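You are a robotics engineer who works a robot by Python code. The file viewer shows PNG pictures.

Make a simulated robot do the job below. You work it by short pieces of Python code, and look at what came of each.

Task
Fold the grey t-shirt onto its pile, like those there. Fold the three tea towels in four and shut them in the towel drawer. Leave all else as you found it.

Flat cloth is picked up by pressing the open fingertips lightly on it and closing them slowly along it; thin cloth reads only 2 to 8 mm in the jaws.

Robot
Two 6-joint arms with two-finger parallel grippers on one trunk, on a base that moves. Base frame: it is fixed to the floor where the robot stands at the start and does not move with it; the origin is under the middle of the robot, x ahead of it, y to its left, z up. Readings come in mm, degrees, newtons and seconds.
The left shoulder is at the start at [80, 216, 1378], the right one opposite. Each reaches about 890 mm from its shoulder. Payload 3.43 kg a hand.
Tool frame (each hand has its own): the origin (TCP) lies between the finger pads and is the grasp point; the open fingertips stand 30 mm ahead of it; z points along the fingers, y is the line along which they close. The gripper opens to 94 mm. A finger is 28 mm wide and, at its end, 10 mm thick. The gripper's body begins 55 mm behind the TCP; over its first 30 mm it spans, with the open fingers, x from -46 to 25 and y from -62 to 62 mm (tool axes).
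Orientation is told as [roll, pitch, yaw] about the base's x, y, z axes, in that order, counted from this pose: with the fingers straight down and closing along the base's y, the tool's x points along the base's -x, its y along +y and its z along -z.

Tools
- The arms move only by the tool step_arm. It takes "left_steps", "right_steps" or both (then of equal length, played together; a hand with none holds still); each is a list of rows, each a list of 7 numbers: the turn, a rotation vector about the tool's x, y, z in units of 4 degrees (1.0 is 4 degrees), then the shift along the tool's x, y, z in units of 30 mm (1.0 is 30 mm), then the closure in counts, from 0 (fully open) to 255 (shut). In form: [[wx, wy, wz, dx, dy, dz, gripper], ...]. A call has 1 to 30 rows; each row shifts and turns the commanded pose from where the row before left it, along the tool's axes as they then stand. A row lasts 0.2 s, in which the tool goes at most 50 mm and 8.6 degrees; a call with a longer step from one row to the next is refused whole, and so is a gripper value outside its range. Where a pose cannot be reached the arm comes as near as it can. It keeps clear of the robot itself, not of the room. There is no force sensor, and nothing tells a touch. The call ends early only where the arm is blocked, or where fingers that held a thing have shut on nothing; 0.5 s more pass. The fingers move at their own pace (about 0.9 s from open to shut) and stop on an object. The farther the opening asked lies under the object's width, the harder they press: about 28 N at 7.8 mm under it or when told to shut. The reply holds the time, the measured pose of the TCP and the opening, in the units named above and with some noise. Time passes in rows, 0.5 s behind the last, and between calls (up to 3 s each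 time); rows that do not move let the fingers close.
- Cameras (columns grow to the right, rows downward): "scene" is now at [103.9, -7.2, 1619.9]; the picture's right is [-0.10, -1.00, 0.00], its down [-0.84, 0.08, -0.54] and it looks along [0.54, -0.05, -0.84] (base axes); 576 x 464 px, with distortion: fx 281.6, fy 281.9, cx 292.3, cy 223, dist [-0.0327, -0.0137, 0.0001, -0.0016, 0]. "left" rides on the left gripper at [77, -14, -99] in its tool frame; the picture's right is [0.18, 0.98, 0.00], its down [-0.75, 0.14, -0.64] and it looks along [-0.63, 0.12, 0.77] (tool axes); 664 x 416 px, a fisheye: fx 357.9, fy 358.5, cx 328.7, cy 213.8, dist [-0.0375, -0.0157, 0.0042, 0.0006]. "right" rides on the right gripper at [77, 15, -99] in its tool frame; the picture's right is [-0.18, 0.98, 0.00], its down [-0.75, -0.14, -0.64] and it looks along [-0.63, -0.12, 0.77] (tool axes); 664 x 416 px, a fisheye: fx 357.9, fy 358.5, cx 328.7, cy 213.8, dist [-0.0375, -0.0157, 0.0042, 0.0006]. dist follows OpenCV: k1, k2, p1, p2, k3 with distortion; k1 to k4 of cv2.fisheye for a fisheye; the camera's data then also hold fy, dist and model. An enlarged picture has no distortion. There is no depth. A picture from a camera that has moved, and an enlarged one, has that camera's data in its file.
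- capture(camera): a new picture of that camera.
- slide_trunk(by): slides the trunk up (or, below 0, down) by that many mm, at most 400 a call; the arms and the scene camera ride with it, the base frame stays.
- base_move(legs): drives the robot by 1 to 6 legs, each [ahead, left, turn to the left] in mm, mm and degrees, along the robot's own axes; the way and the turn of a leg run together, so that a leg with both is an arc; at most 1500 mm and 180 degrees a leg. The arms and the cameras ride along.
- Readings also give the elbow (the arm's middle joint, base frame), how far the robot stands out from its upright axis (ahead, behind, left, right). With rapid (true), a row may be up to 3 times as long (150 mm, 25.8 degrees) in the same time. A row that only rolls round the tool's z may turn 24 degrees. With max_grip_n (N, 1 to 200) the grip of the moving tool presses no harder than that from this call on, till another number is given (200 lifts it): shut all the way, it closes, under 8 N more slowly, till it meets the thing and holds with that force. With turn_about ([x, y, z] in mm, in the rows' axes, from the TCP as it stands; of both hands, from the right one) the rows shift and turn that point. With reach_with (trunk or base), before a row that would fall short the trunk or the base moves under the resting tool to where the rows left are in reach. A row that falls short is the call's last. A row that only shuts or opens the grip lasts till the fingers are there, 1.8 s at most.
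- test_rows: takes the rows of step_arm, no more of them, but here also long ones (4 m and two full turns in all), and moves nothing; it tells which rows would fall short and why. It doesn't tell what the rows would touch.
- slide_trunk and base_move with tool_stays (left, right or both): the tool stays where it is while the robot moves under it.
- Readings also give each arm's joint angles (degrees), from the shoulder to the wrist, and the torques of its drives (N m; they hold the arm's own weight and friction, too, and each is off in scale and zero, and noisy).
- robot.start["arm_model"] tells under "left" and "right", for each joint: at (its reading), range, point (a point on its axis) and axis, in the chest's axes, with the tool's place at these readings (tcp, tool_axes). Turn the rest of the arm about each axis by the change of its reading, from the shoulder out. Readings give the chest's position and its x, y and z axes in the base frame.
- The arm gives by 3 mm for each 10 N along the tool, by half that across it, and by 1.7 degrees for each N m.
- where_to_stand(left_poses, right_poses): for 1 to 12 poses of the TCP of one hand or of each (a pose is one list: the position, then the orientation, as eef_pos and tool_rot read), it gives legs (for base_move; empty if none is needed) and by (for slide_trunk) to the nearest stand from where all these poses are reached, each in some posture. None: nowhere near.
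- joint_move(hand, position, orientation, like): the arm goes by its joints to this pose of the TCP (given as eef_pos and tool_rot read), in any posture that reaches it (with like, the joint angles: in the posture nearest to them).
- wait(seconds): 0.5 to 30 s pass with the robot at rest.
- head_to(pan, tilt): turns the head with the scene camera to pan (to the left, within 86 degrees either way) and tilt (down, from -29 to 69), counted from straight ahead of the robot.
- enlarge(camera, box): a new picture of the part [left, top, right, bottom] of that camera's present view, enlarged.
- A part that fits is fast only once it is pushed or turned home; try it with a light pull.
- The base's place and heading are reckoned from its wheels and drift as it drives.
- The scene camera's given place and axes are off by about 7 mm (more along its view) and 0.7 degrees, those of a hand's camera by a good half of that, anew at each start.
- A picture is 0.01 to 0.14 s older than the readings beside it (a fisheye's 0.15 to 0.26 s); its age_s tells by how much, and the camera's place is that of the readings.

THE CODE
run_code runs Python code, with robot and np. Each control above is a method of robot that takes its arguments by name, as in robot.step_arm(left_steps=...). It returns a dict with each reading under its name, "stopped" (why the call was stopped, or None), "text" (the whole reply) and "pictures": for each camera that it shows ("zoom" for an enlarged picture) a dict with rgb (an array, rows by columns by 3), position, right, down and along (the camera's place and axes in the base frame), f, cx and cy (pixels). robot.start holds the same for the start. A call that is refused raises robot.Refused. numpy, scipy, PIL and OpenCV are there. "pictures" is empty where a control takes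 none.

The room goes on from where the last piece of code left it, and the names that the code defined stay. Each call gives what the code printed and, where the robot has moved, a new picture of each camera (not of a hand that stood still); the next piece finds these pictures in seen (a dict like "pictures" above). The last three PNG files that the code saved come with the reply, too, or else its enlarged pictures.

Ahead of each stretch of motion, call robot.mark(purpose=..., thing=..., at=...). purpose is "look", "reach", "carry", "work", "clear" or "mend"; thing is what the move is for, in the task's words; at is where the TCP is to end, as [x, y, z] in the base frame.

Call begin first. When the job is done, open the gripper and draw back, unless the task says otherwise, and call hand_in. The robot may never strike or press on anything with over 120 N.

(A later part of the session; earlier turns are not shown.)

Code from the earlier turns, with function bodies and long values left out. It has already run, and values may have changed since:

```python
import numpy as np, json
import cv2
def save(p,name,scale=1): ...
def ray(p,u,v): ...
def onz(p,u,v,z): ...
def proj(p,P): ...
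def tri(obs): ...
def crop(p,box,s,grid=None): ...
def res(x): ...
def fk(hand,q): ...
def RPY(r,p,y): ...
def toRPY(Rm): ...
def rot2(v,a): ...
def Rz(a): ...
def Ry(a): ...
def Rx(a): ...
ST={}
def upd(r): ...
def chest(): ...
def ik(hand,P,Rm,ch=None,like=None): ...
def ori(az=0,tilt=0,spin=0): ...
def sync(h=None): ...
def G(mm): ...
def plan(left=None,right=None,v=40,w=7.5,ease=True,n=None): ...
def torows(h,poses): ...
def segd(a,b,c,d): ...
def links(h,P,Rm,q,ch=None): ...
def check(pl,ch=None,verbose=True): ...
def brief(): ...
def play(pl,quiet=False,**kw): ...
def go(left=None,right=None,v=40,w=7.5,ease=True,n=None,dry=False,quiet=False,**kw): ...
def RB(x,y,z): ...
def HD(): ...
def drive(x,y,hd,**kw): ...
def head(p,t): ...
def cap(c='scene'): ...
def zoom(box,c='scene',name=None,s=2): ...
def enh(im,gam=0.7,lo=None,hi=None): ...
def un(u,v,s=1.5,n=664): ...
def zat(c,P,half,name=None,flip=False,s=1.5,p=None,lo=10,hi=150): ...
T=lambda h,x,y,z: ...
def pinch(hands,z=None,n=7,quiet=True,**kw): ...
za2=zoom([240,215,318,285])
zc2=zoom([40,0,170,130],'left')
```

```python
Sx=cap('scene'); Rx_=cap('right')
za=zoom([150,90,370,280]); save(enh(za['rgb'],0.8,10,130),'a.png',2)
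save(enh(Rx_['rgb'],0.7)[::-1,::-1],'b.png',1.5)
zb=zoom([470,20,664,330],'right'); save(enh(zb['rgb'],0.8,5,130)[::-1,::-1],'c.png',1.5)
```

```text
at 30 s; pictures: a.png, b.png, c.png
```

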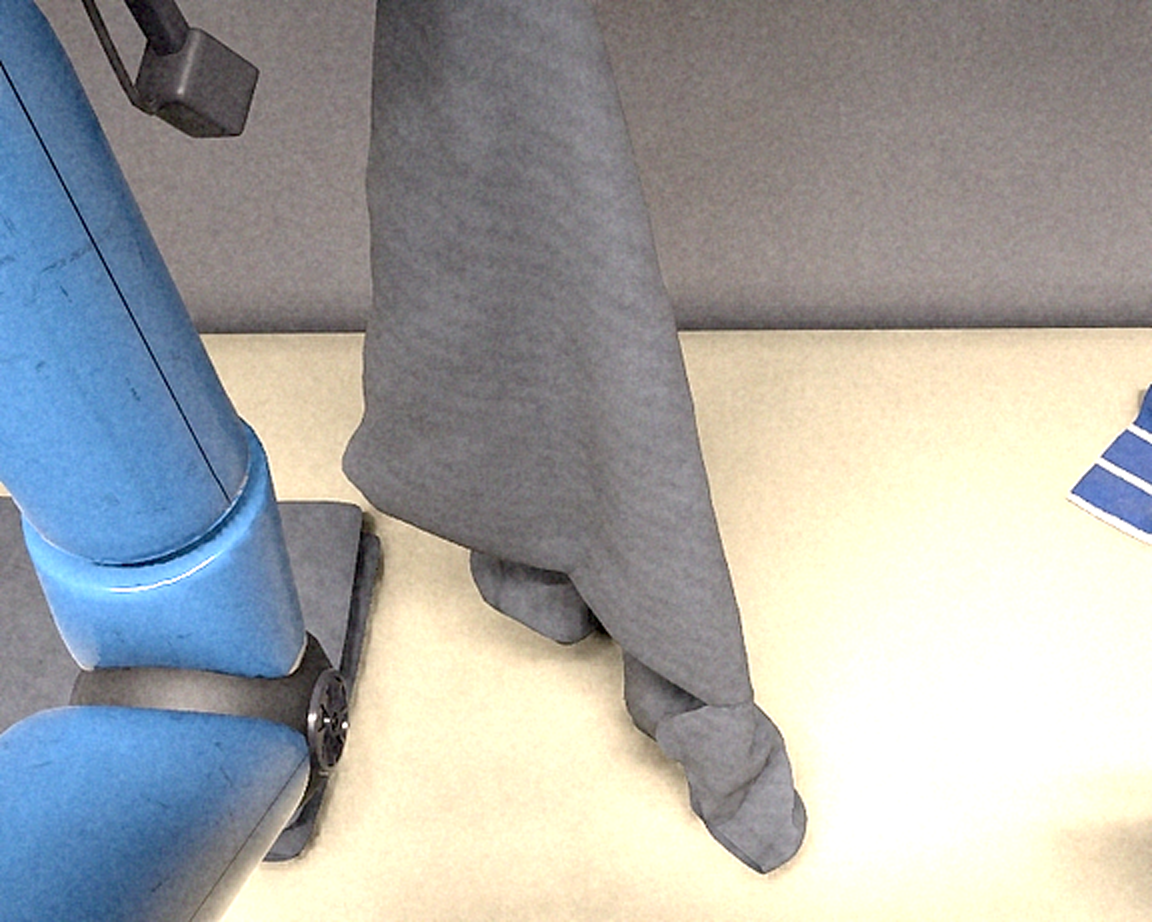

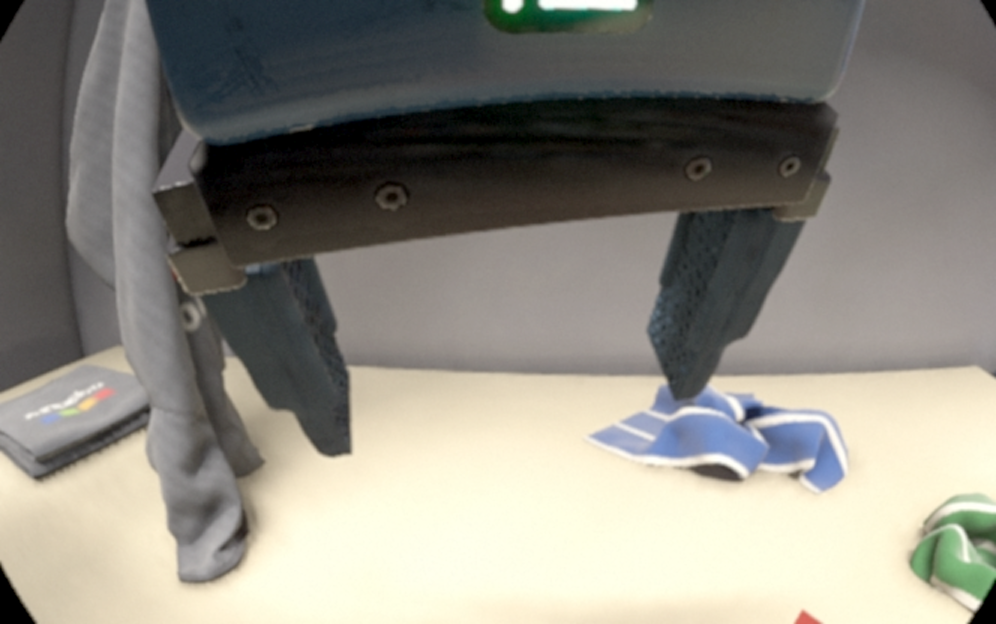

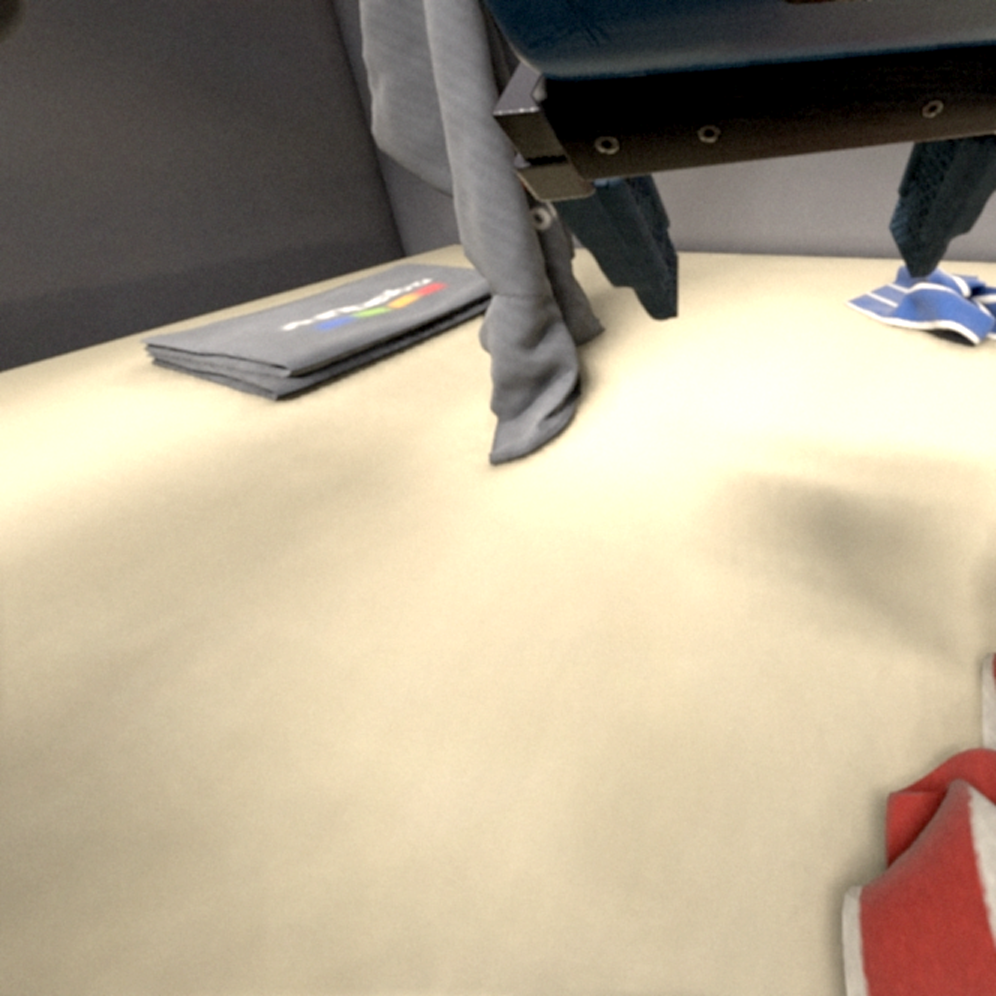

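```python
print(tri([(za,345/2,460/2),(zb,*un(374,135))]), 'armpit',tri([(za,752/2,703/2),(zb,*un(545,293))]))
za2=zoom([195,130,285,215]); save(enh(za2['rgb'],0.8,10,100),'a.png',2)
za3=zoom([170,0,320,140]); save(enh(za3['rgb'],0.8,10,110),'c.png',1.5)
zb2=zoom([560,215,650,330],'right'); save(enh(zb2['rgb'],0.8,5,130)[::-1,::-1],'b.png',1.3)
```

```text
(array([ 975.97350815,  772.14443886, 1070.7694315 ]), [4.967884245413505, 4.967884245413708]) armpit (array([949.39961884, 543.34104163, 905.69712309]), [8.310431854814388, 8.310431854814261])
at 30 s; pictures: a.png, c.png, b.png
```

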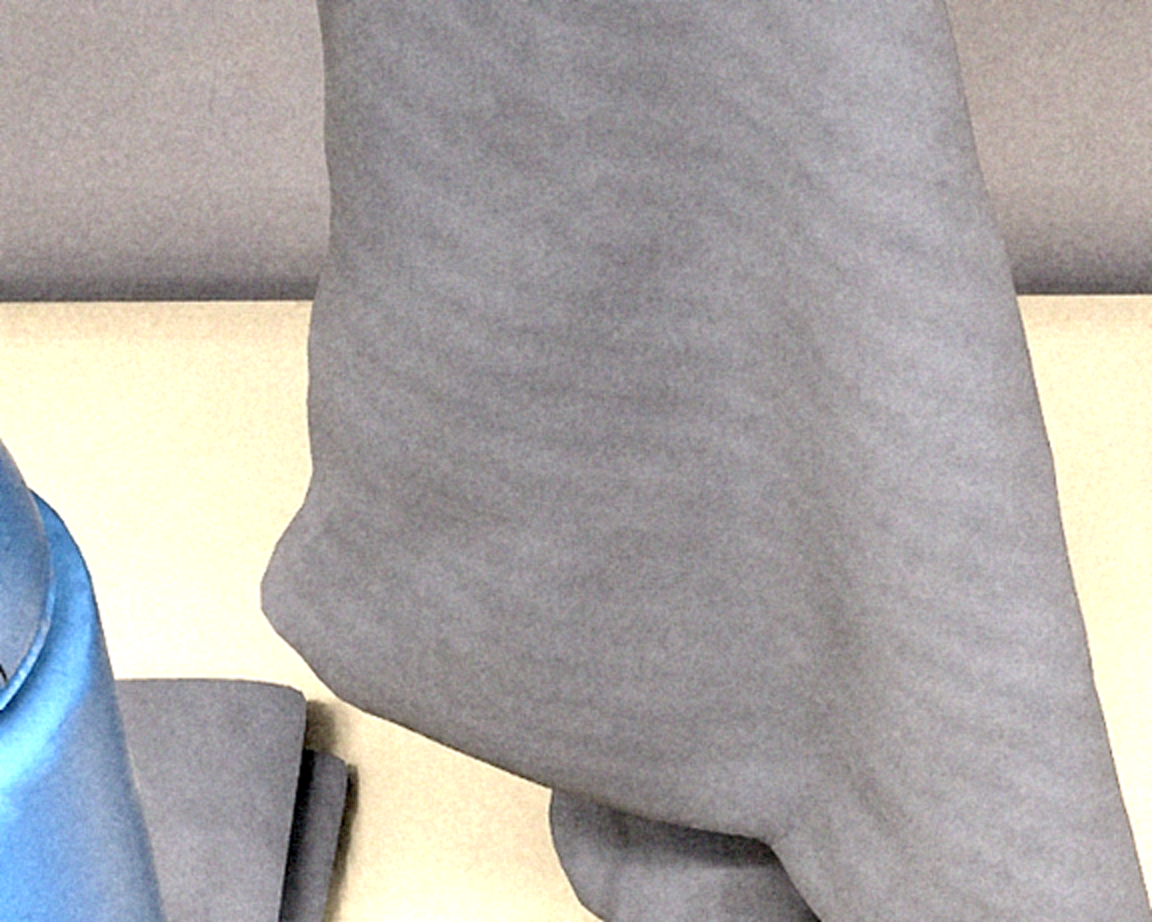

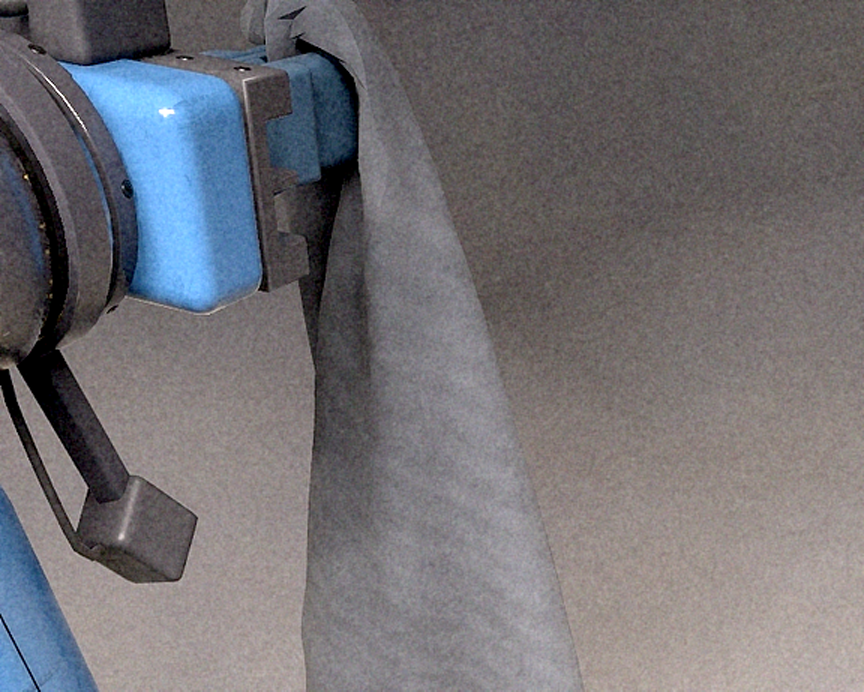

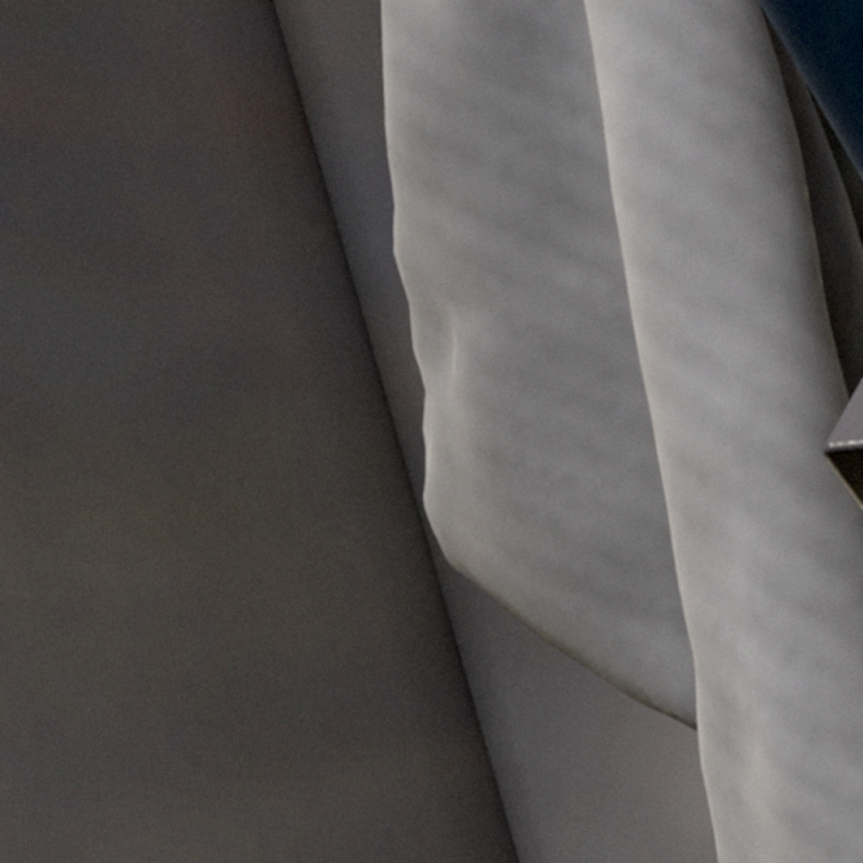

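```python
for yaw in(-80,-95,-110):
    print(yaw,ik('left',[930,560,1560],ori(yaw,85,yaw)))
pl=go(left=[([930,560,1560],ori(-100,85,-100))],dry=True,v=30,w=6)
```

```text
-80 (array([ -1.35154387,  66.74682833,   0.        , 104.92034377,
        80.99681318, -93.74186376,  -8.27873919]), np.float64(21.25813624181049))
-95 (array([ -1.25553916,  69.56274252,   0.        ,  92.89482996,
        94.90514183, -96.79841018, -17.56110841]), np.float64(18.20158981733313))
-110 (array([  -2.6578757 ,   73.67227896,    0.        ,   79.32438413,
        106.04051749, -103.58594734,  -25.99194626]), np.float64(11.414052661088789))
left rows 15 margin 12.2 at 0 [  -2   49    0  134   24 -103    1] jump 8
arm-arm clearance 405 at 0
at 30 s; pictures: none, as the robot has not moved
```

```python
robot.mark(purpose='work',thing='grey t-shirt: turn the free hem corner to the right hand',at=[930,560,1560])
play(pl)
upd(robot.wait(seconds=1.5))
za=zoom([180,50,420,290]); save(enh(za['rgb'],0.8,10,130),'a.png',2)
```

```text
left [932.4, 562.2, 1559.8] [-0.2, -85.0, -99.7] open 4.8 err [ 2.4  2.2 -0.2] tq [0.37, 21.87, -0.03, 4.67, 0.58, 1.29, 0.13]
right [840.9, 252.2, 1020.2] [-3.9, -37.7, 29.2] open 94.1 err [ 1.1  1.7 -0.1] tq [1.08, 4.34, -0.49, 4.33, 0.25, 0.41, 0.05]
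t 33.6 base [396.3, 529.1, 2.9] chest z 1378.0 stopped None
at 36 s; pictures: scene, left, a.png
```

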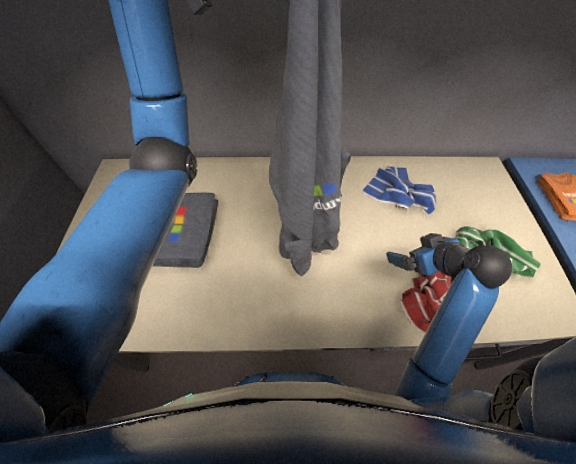

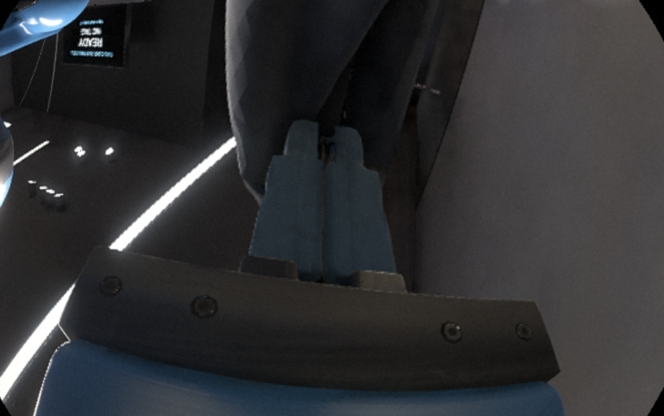

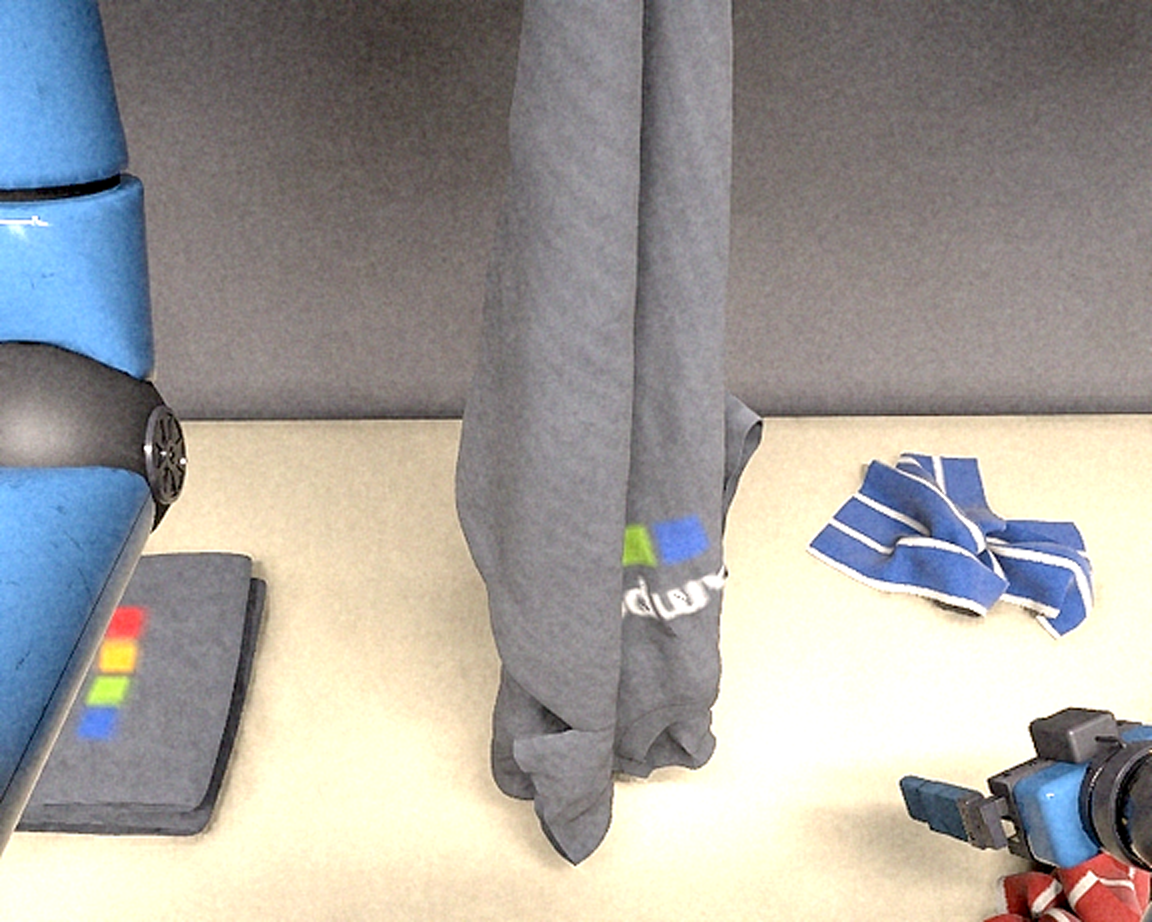

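```python
robot.mark(purpose='reach',thing='grey t-shirt second hem corner',at=[960,330,1170])
pl=go(left=[([830,600,1620],ori(-112,85,-112))],right=[([960,330,1170],ori(100,65,100),G(80))],dry=True,v=25,w=7)
```

```text
left rows 13 margin 15.4 at 6 [   1   74    0   93  108 -100  -13] jump 1
right rows 13 margin -11.6 at 12 [  22   37    0   86   82 -127  -66] jump 6
arm-arm clearance 416 at 12
at 36 s; pictures: none, as the robot has not moved
```

```python
for P in ([800,600,1640],[830,600,1640],[780,620,1600]):
  for yaw in(-130,-150,-165):
    for t in (90,100):
        q,m=ik('left',P,ori(yaw,t,yaw)); print(P,yaw,t,q.round(),round(m))
for P in ([900,330,1180],[880,380,1180]):
  for yaw in(65,75,85):
    q,m=ik('right',P,ori(yaw,70,yaw)); print(P,yaw,q.round(),round(m))
```

```text
[800, 600, 1640] -130 90 [ -2.  78.   0.  90. 130. -98. -10.] 17
[800, 600, 1640] -130 100 [ -2.  72.   0.  94. 132. -89. -10.] 26
[800, 600, 1640] -150 90 [  -8.   81.    0.   77.  143. -108.  -13.] 7
[800, 600, 1640] -150 100 [ -8.  76.   0.  83. 145. -98. -13.] 17
[800, 600, 1640] -165 90 [ -13.   84.    0.   69.  152. -114.  -12.] 1
[800, 600, 1640] -165 100 [ -13.   78.    0.   75.  154. -104.  -12.] 10
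[830, 600, 1640] -130 90 [  -2.   80.    0.   82.  130. -102.  -14.] 13
[830, 600, 1640] -130 100 [ -2.  74.   0.  87. 132. -92. -14.] 23
[830, 600, 1640] -150 90 [  -8.   84.    0.   68.  142. -112.  -17.] 3
[830, 600, 1640] -150 100 [  -8.   78.    0.   74.  145. -103.  -16.] 12
[830, 600, 1640] -165 90 [ -13.   87.    0.   59.  151. -120.  -16.] -5
[830, 600, 1640] -165 100 [ -13.   81.    0.   66.  154. -110.  -14.] 5
[780, 620, 1600] -130 90 [  1.  71.   0.  99. 133. -97.  -8.] 18
[780, 620, 1600] -130 100 [  0.  65.   0. 103. 134. -88.  -9.] 27
[780, 620, 1600] -150 90 [  -6.   73.    0.   88.  146. -105.  -10.] 10
[780, 620, 1600] -150 100 [ -6.  68.   0.  92. 147. -96. -11.] 17
[780, 620, 1600] -165 90 [ -11.   75.    0.   81.  155. -111.  -10.] 4
[780, 620, 1600] -165 100 [ -11.   70.    0.   86.  156. -102.  -10.] 8
[900, 330, 1180] 65 [  29.   15.    0.  123.   77. -105.  -44.] 10
[900, 330, 1180] 75 [  29.   19.    0.  116.   83. -111.  -47.] 4
[900, 330, 1180] 85 [  27.   23.    0.  110.   88. -117.  -51.] -2
[880, 380, 1180] 65 [  23.   10.    0.  130.   73. -102.  -40.] 13
[880, 380, 1180] 75 [  23.   15.    0.  124.   80. -108.  -44.] 7
[880, 380, 1180] 85 [  22.   19.    0.  117.   85. -114.  -47.] 1
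at 36 s; pictures: none, as the robot has not moved
```

```python
robot.mark(purpose='reach',thing='grey t-shirt second hem corner',at=[830,230,1180])
pl=go(left=[([815,520,1630],ori(-148,97,-148))],right=[([830,230,1180],ori(68,70,68),G(80))],dry=True,v=22,w=5)
if check(pl,verbose=False):
    play(pl); upd(robot.wait(seconds=1.5)); print(ST['left_elbow'])
```

```text
left rows 12 margin 13.2 at 11 [ -16   78    0   76  134 -102  -19] jump 4
right rows 12 margin -4.7 at 11 [  48   16    0  121   92 -120  -46] jump 6
arm-arm clearance 383 at 11
at 36 s; pictures: none, as the robot has not moved
```

```python
robot.mark(purpose='reach',thing='grey t-shirt second hem corner',at=[820,270,1180])
pl=go(left=[([815,520,1630],ori(-148,97,-148))],right=[([820,270,1180],ori(60,70,60),G(80))],dry=True,v=22,w=5)
if check(pl,verbose=False):
    play(pl); upd(robot.wait(seconds=1.5)); print(ST['left_elbow'])
```

```text
left rows 12 margin 13.2 at 11 [ -16   78    0   76  134 -102  -19] jump 4
right rows 12 margin 1.9 at 9 [  45    7    0  134   80 -113  -43] jump 6
arm-arm clearance 347 at 11
left [817.0, 522.1, 1630.4] [179.0, -82.8, 32.9] open 4.8 err [2.  2.1 0.4] tq [0.91, 21.92, 0.07, 4.05, 0.61, 1.15, 0.06]
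right [820.7, 271.8, 1180.0] [-0.8, -69.9, 60.6] open 82.0 err [0.7 1.8 0. ] tq [1.05, 6.42, -0.37, 2.98, 0.39, 0.67, 0.01]
t 39.5 base [396.3, 529.1, 2.9] chest z 1378.0 stopped None
[818.0, 669.0, 1338.0]
at 42 s; pictures: scene, right, left
```

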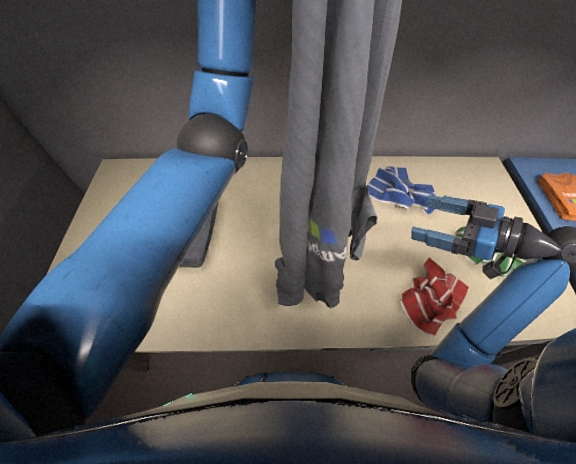

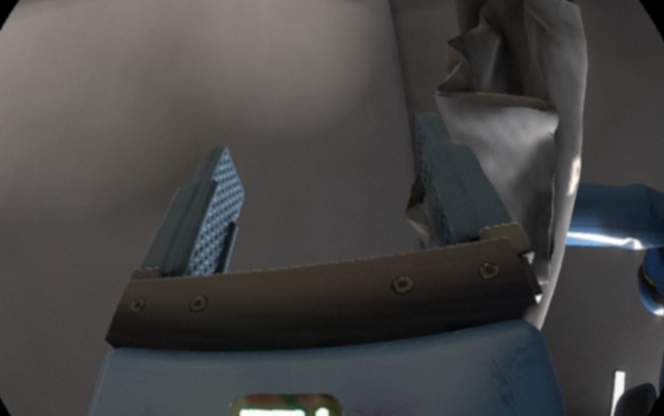

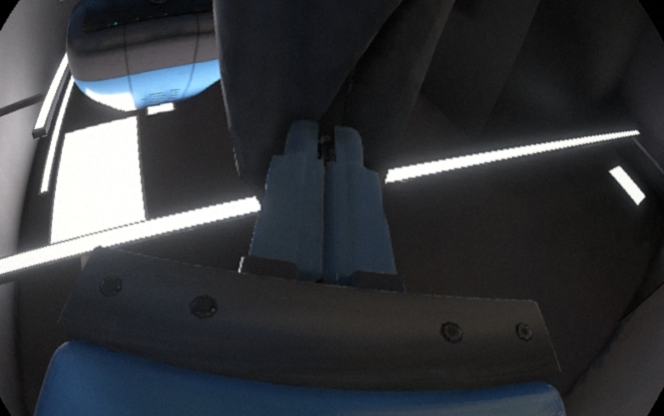

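```python
za=zoom([250,0,450,260]); save(enh(za['rgb'],0.8,10,130),'a.png',2)
zb=zoom([370,0,620,300],'right'); save(enh(zb['rgb'],0.8,5,160)[::-1,::-1],'b.png',1.5)
```

```text
at 44 s; pictures: a.png, b.png
```

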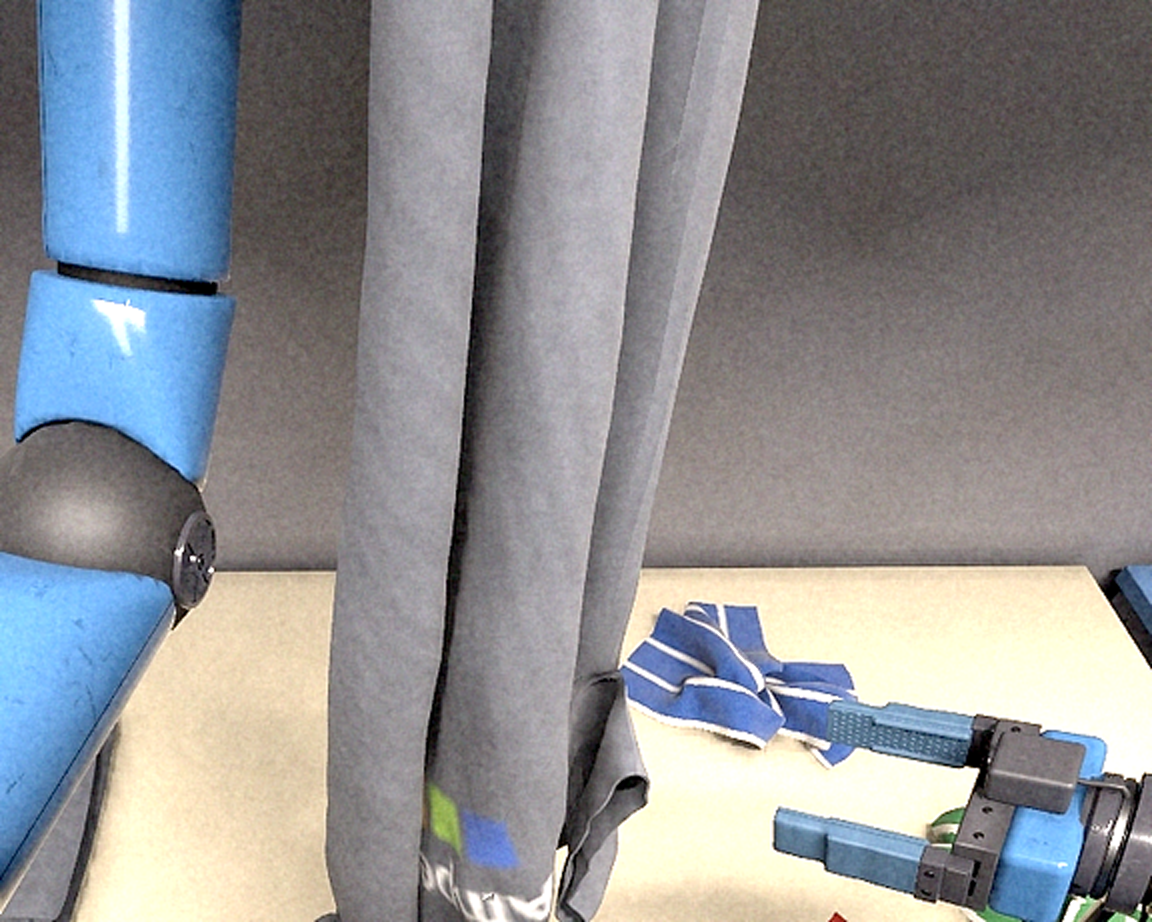

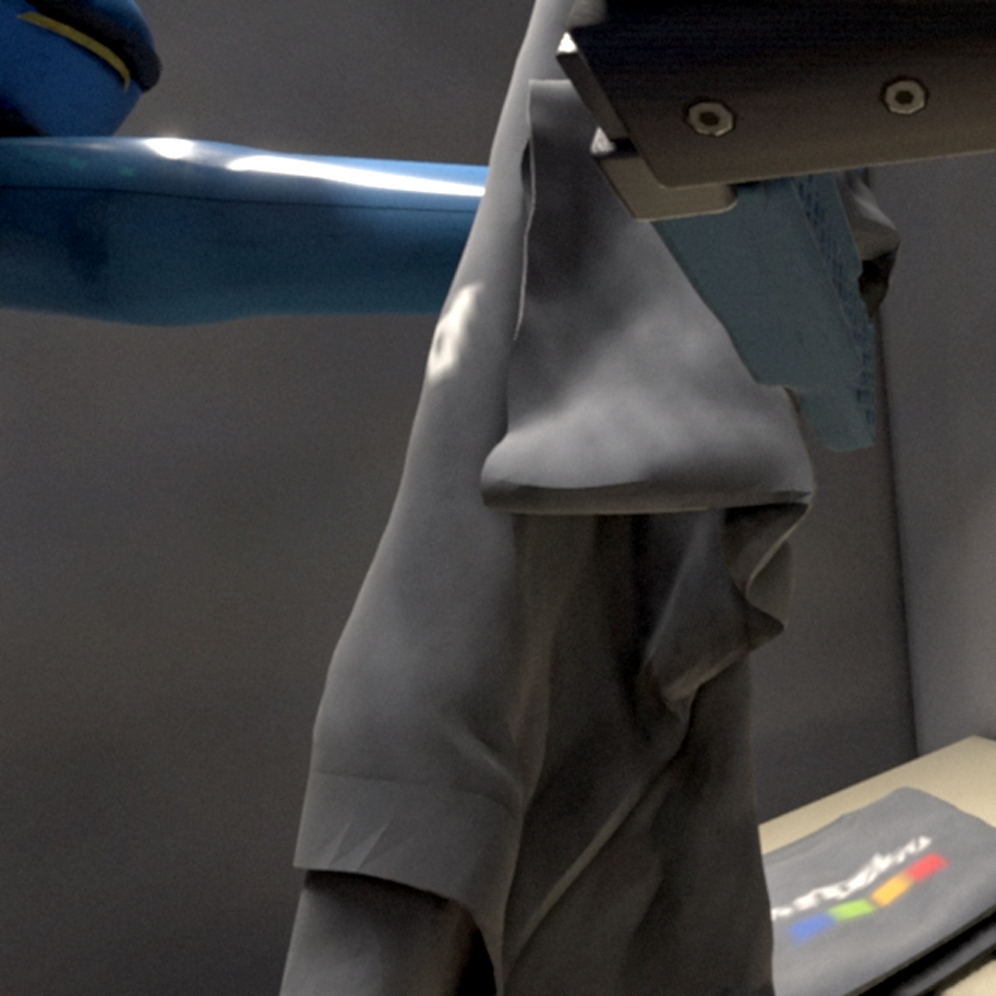

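```python
o,d=ray(zb,*un(890,250)); 
for t in (250,300,350,400,450): print((o+d*t).round())
print('armpit',tri([(za,622/2,675/2),(zb,*un(570,82))]))
for P in ([900,370,1250],[910,380,1230],[900,400,1250]):
  for yaw in(75,85,95):
    q,m=ik('right',P,ori(yaw,75,yaw)); print(P,yaw,q.round(),round(m))
zb2=zoom([385,160,455,250],'right'); save(enh(zb2['rgb'],0.7,5,120)[::-1,::-1],'b.png',1.2)
```

```text
[ 842.  391. 1228.]
[ 860.  434. 1245.]
[ 879.  477. 1262.]
[ 897.  520. 1280.]
[ 916.  563. 1297.]
armpit (array([ 753.97290321,  449.88787358, 1323.08266843]), [10.50745147257589, 10.507451472575935])
[900, 370, 1250] 75 [  24.   24.    0.  122.   86. -106.  -35.] 9
[900, 370, 1250] 85 [  23.   27.    0.  115.   93. -111.  -39.] 4
[900, 370, 1250] 95 [  22.   31.    0.  108.   98. -117.  -42.] -2
[910, 380, 1230] 75 [  22.   22.    0.  120.   84. -104.  -39.] 11
[910, 380, 1230] 85 [  21.   26.    0.  113.   90. -110.  -43.] 5
[910, 380, 1230] 95 [  20.   30.    0.  106.   95. -116.  -46.] -1
[900, 400, 1250] 75 [  20.   23.    0.  124.   83. -103.  -34.] 12
[900, 400, 1250] 85 [  19.   26.    0.  117.   90. -109.  -38.] 6
[900, 400, 1250] 95 [  18.   30.    0.  110.   96. -114.  -41.] 1
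at 44 s; pictures: b.png
```

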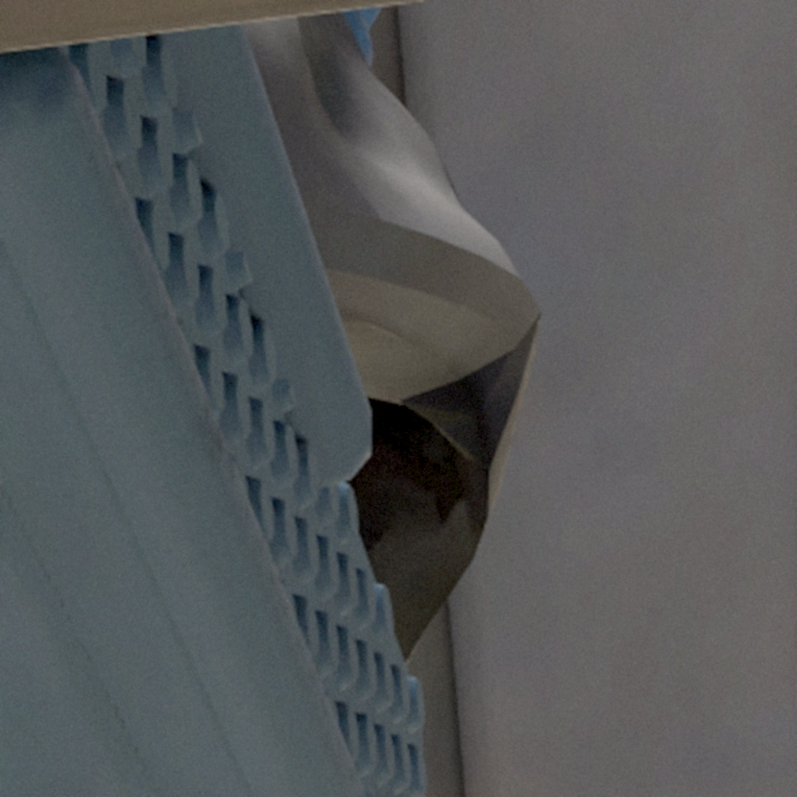

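```python
robot.mark(purpose='reach',thing='grey t-shirt second hem corner',at=[925,385,1255])
go(right=[([925,385,1255],ori(88,75,88),G(80))],v=35,w=6)
zb=zoom([380,0,664,300],'right'); save(enh(zb['rgb'],0.7,5,140)[::-1,::-1],'b.png',1.5)
```

```text
right rows 7 margin 2.3 at 0 [  43   10    0  131   87 -113  -41] jump 5
arm-arm clearance 230 at 6
left [817.3, 521.7, 1630.2] [179.2, -82.8, 32.8] open 4.8 err [2.3 1.7 0.2] tq [0.71, 22.04, 0.03, 4.45, 0.59, 1.25, 0.1]
right [926.3, 387.0, 1255.6] [-0.1, -74.8, 88.1] open 82.0 err [1.3 2.  0.6] tq [1.25, 12.64, -0.41, 3.01, 0.36, 0.54, 0.06]
t 46.3 base [396.3, 529.1, 2.9] chest z 1378.0 stopped None
at 47 s; pictures: scene, right, b.png
```

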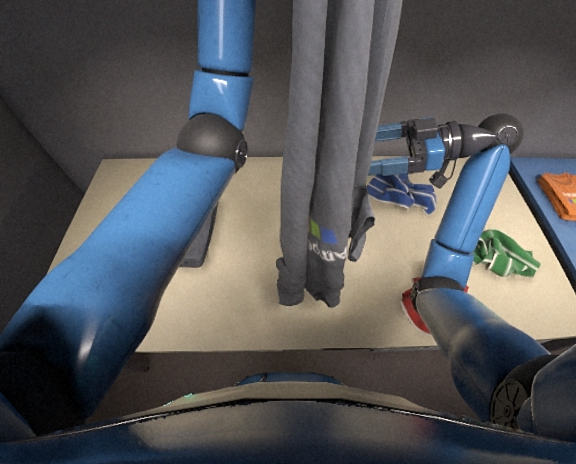

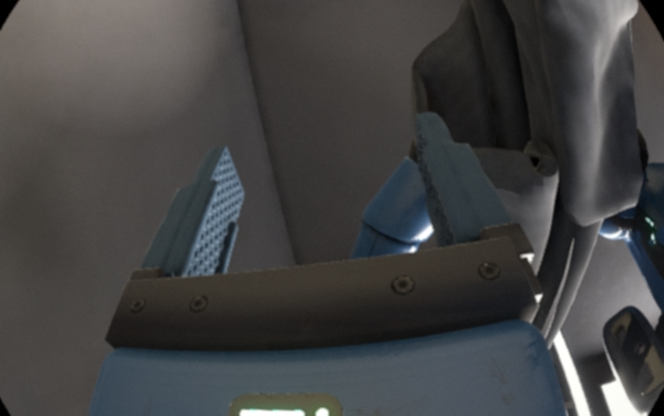

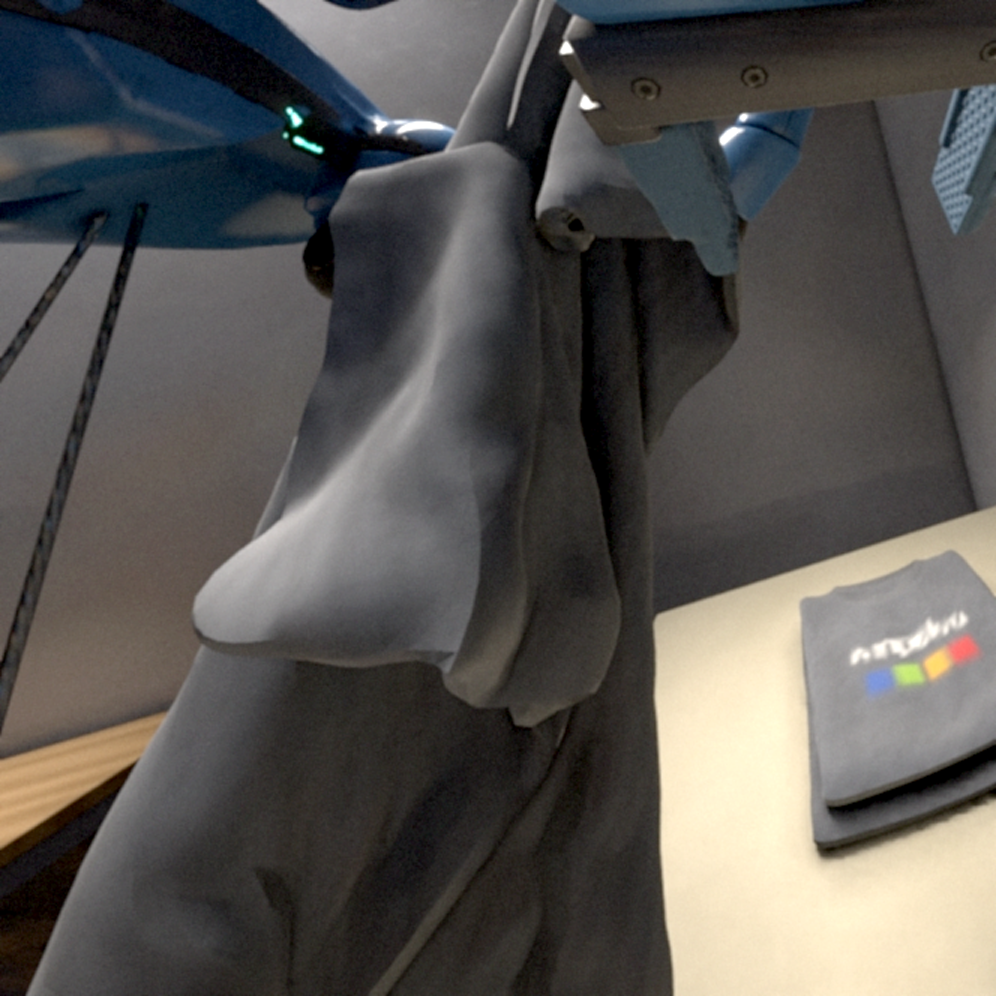

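```python
R5=seen['right']; zb5=zb
zb6=zoom([440,110,590,260],'right'); save(enh(zb6['rgb'],0.6,5,160)[::-1,::-1],'b.png',1.5)
zb7=zoom([505,130,565,190],'right'); save(enh(zb7['rgb'],0.6,5,160)[::-1,::-1],'c.png',1.2)
o,d=ray(R5,537,158)
for t in (200,225,250,275,300,350): print((o+d*t).round())
```

```text
[ 820.  441. 1266.]
[ 809.  463. 1274.]
[ 798.  484. 1281.]
[ 787.  505. 1289.]
[ 776.  526. 1296.]
[ 754.  568. 1311.]
at 47 s; pictures: b.png, c.png
```

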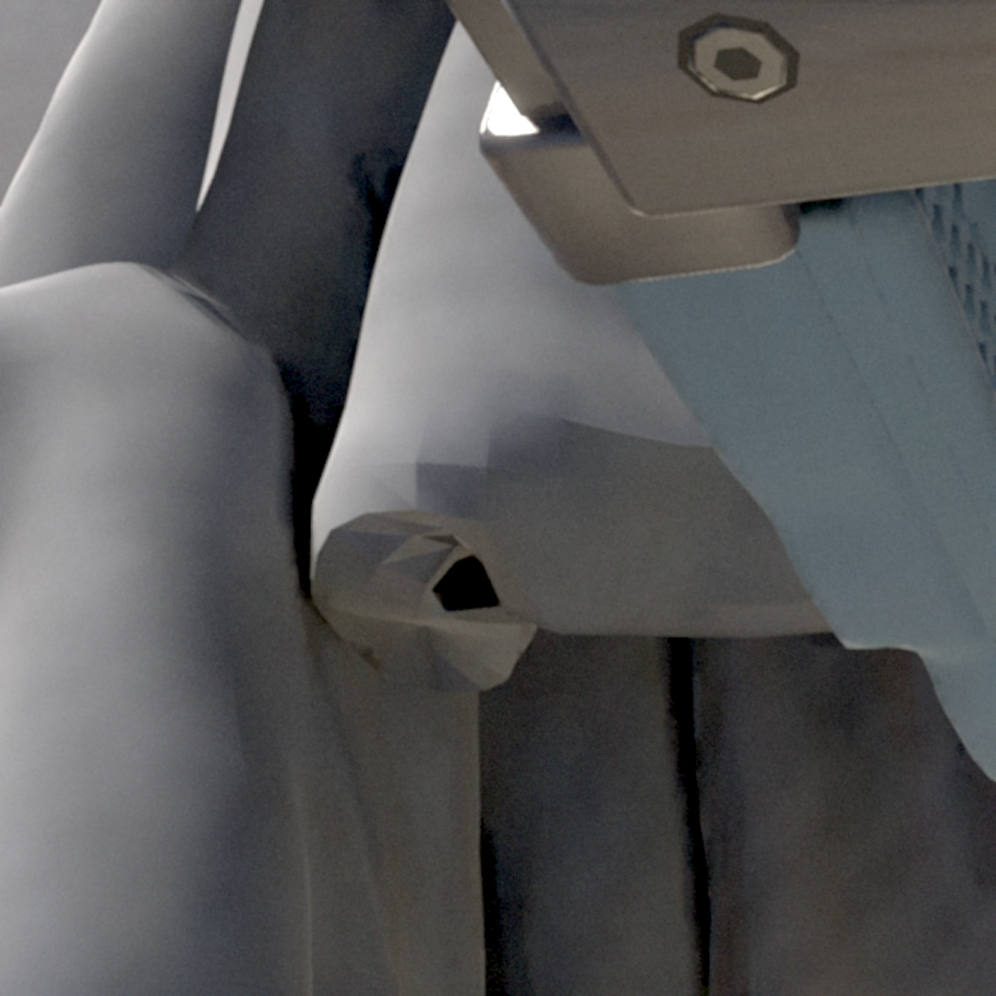

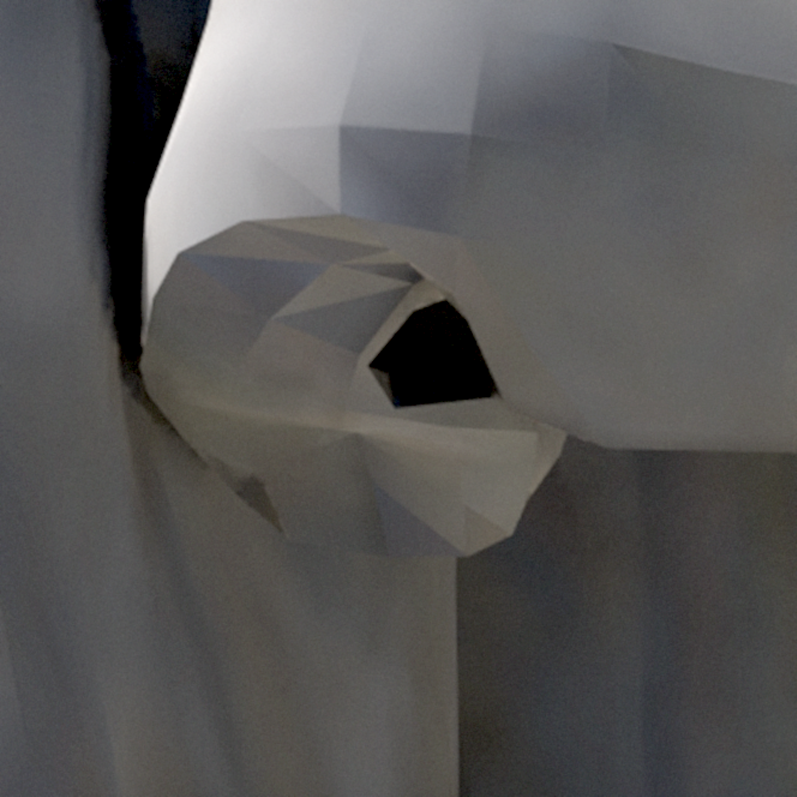

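```python
robot.mark(purpose='reach',thing='grey t-shirt second hem corner',at=[858,385,1262])
go(right=[([858,385,1262],ori(88,80,88),G(90))],v=30,w=6)
zb8=zoom([280,20,560,300],'right'); save(enh(zb8['rgb'],0.6,5,160)[::-1,::-1],'b.png',1.5)
```

```text
right rows 4 margin 4.4 at 0 [  20   30    0  111   93 -111  -40] jump 5
arm-arm clearance 211 at 3
left [817.8, 521.9, 1630.1] [179.2, -82.8, 32.8] open 4.8 err [2.8 1.9 0.1] tq [0.74, 21.69, 0.02, 4.52, 0.64, 1.25, 0.09]
right [859.1, 386.7, 1261.5] [0.5, -80.0, 87.6] open 89.0 err [ 1.1  1.7 -0.5] tq [1.42, 10.12, -0.26, 2.51, 0.45, 0.76, -0.01]
t 48.0 base [396.3, 529.1, 2.9] chest z 1378.0 stopped None
at 48 s; pictures: scene, right, b.png
```

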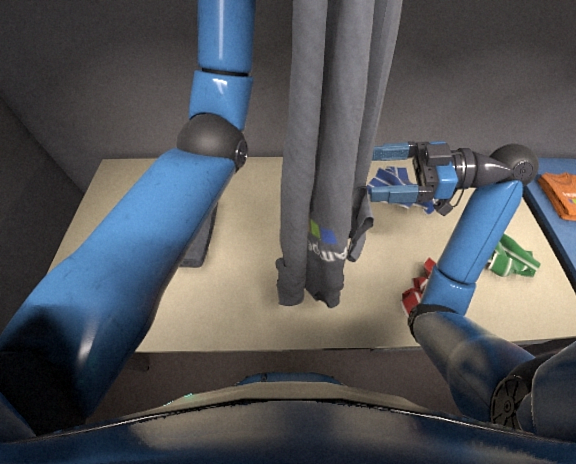

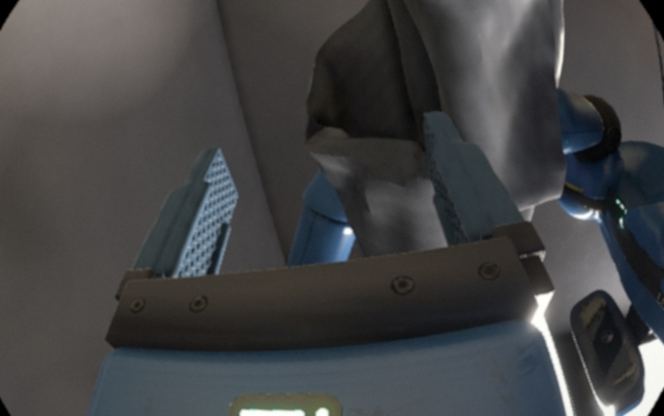

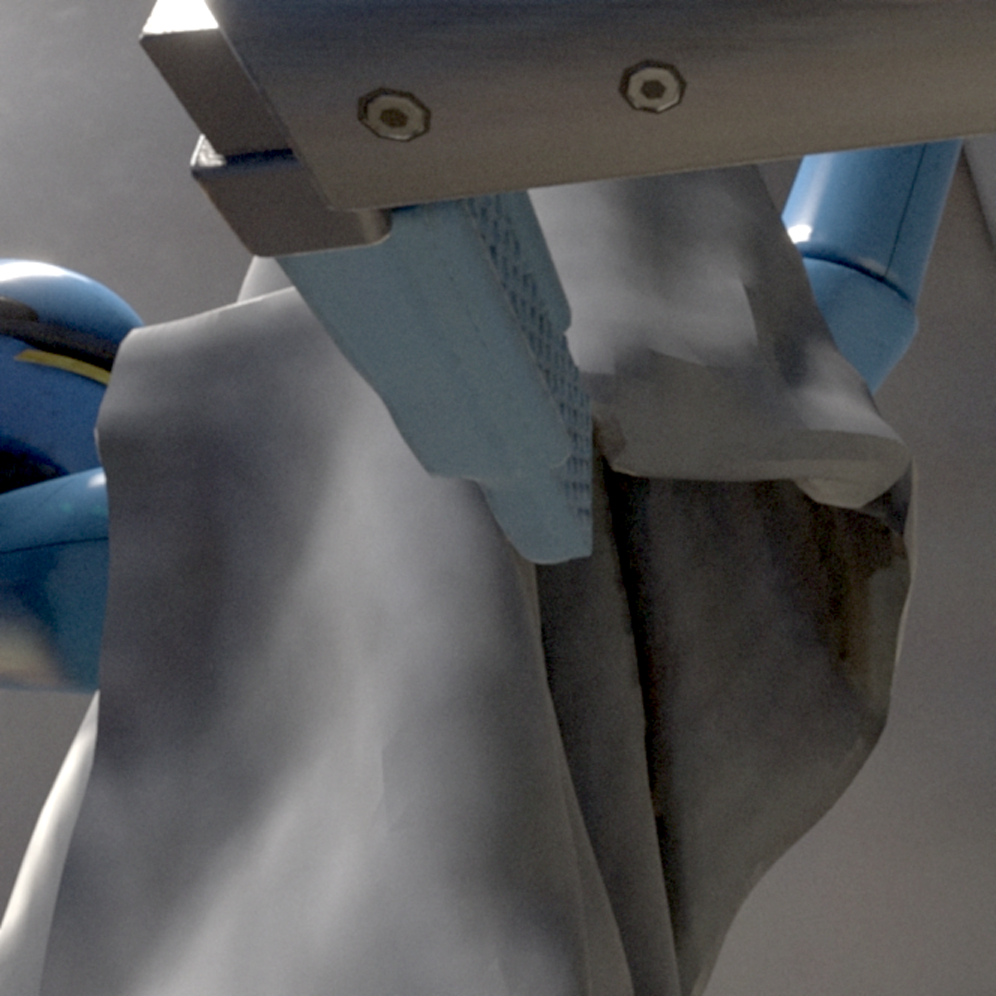

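```python
print('far tip',tri([(zb8,*un(912,458)),(zb2,*un(540,318,1.2))]))
print('notch',tri([(zb8,*un(860,508)),(zb2,*un(405,403,1.2))]))
print('knob right',tri([(zb8,*un(626,442)),(zb6,*un(535,628))]))
print('crease',tri([(zb8,*un(650,349)),(zb6,*un(565,420))]))
print('crease2',tri([(zb8,*un(616,373)),(zb6,*un(488,467))]))
print('sleeve top',tri([(zb8,*un(130,332)),(zb5,*un(355,172))]))
o,d=ray(zb8,*un(883,720))
for t in (250,300,350): print((o+d*t).round())
```

```text
far tip (array([ 878.47083771,  463.28929852, 1263.41819593]), [0.8192779716293835, 0.8192779716290997])
notch (array([ 867.56803169,  477.53286271, 1258.43409367]), [1.1010290017966644, 1.1010290017965532])
knob right (array([ 821.60763765,  453.03317003, 1269.75471056]), [3.335129683152258, 3.335129683152445])
crease (array([ 827.7758578 ,  445.31870944, 1288.63071384]), [0.32259889311646595, 0.32259889311666606])
crease2 (array([ 821.24493559,  442.47895272, 1282.88623331]), [0.4923770555566905, 0.4923770555565732])
sleeve top (array([ 736.2927012 ,  435.91095821, 1301.84903782]), [0.13060235678045445, 0.13060235678045576])
[ 869.  524. 1220.]
[ 874.  573. 1224.]
[ 880.  623. 1227.]
at 48 s; pictures: none, as the robot has not moved
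```

```python
def frame(z,x):
    z=np.array(z,float); z/=np.linalg.norm(z); x=np.array(x,float); x-=z*(x@z); x/=np.linalg.norm(x)
    return np.stack([x,np.cross(z,x),z],1)
e=np.array([0.98,0.2,0]); nrm=np.array([-0.2,0.98,0]); a=np.radians(48)
zt=nrm*np.cos(a)+np.array([0,0,np.sin(a)])
Pg=np.array([836,455,1272.])
for sg in(1,-1):
    Rg=frame(zt,sg*e); print(sg,ik('right',Pg,Rg,like=np.array(ST['right_joint angles']))[0].round())
    pl=go(right=[(Pg-zt*85+[5,-10,10],Rg,G(58)),(Pg-zt*45,Rg)],dry=True)
print(ST['right_joint angles'])
```

```text
1 [   3.    6.    0.  109.  138.  -79. -155.]
right rows 16 margin 8.0 at 0 [  24   21    0  122   99 -107  -39] jump 9
arm-arm clearance 178 at 15
-1 [  3.   6.   0. 109. 138. -79.  25.]
right rows 17 margin 4.9 at 4 [  21   20    0  108  113 -110  -20] jump 5
arm-arm clearance 178 at 16
[23.0, 23.0, 0.0, 121.9, 99.2, -108.6, -35.1]
at 48 s; pictures: none, as the robot has not moved
```

```python
robot.mark(purpose='reach',thing='grey t-shirt second hem corner',at=Pg.tolist())
Rg=frame(zt,e)
go(right=[(Pg-zt*85+[15,-15,15],Rg,G(58)),(Pg-zt*55,Rg)],w=8)
```

```text
right rows 15 margin 8.2 at 0 [  24   21    0  122   99 -107  -39] jump 10
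arm-arm clearance 187 at 14
left [817.5, 521.7, 1630.2] [179.2, -82.8, 32.8] open 4.8 err [2.5 1.7 0.2] tq [0.61, 21.59, -0.05, 4.34, 0.65, 1.22, 0.11]
right [844.2, 420.6, 1231.1] [-138.0, -0.1, -168.6] open 58.0 err [ 0.8  1.7 -0. ] tq [1.72, 7.67, -0.25, 4.2, 0.42, 0.17, 0.07]
t 51.6 base [396.3, 529.1, 2.9] chest z 1378.0 stopped None
at 52 s; pictures: scene, right
```

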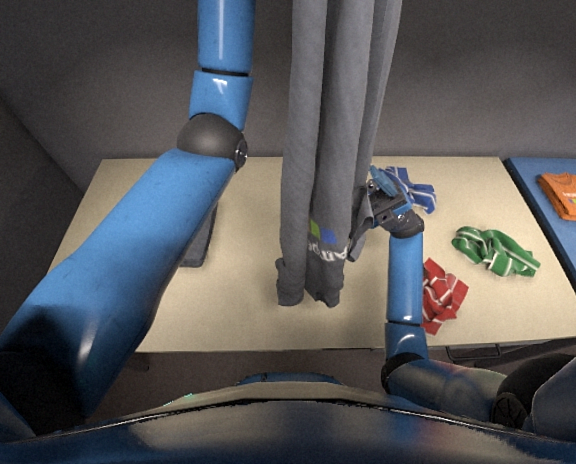

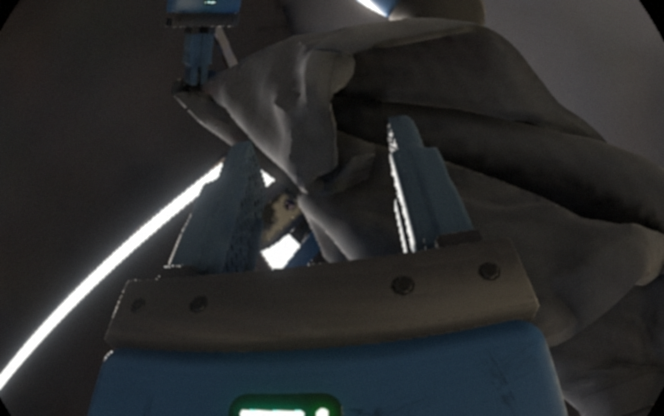

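```python
zb9=zoom([200,0,460,260],'right'); im=enh(zb9['rgb'],0.6,5,120).copy()
for P in ([821.6,453,1269.8],[878.5,463.3,1263.4],[867.6,477.5,1258.4],Pg):
    u,v=proj(zb9,P)[0]; cv2.circle(im,(int(u),int(v)),3,(255,0,0),-1)
save(im,'b.png',1.5)
```

```text
at 53 s; pictures: b.png
```

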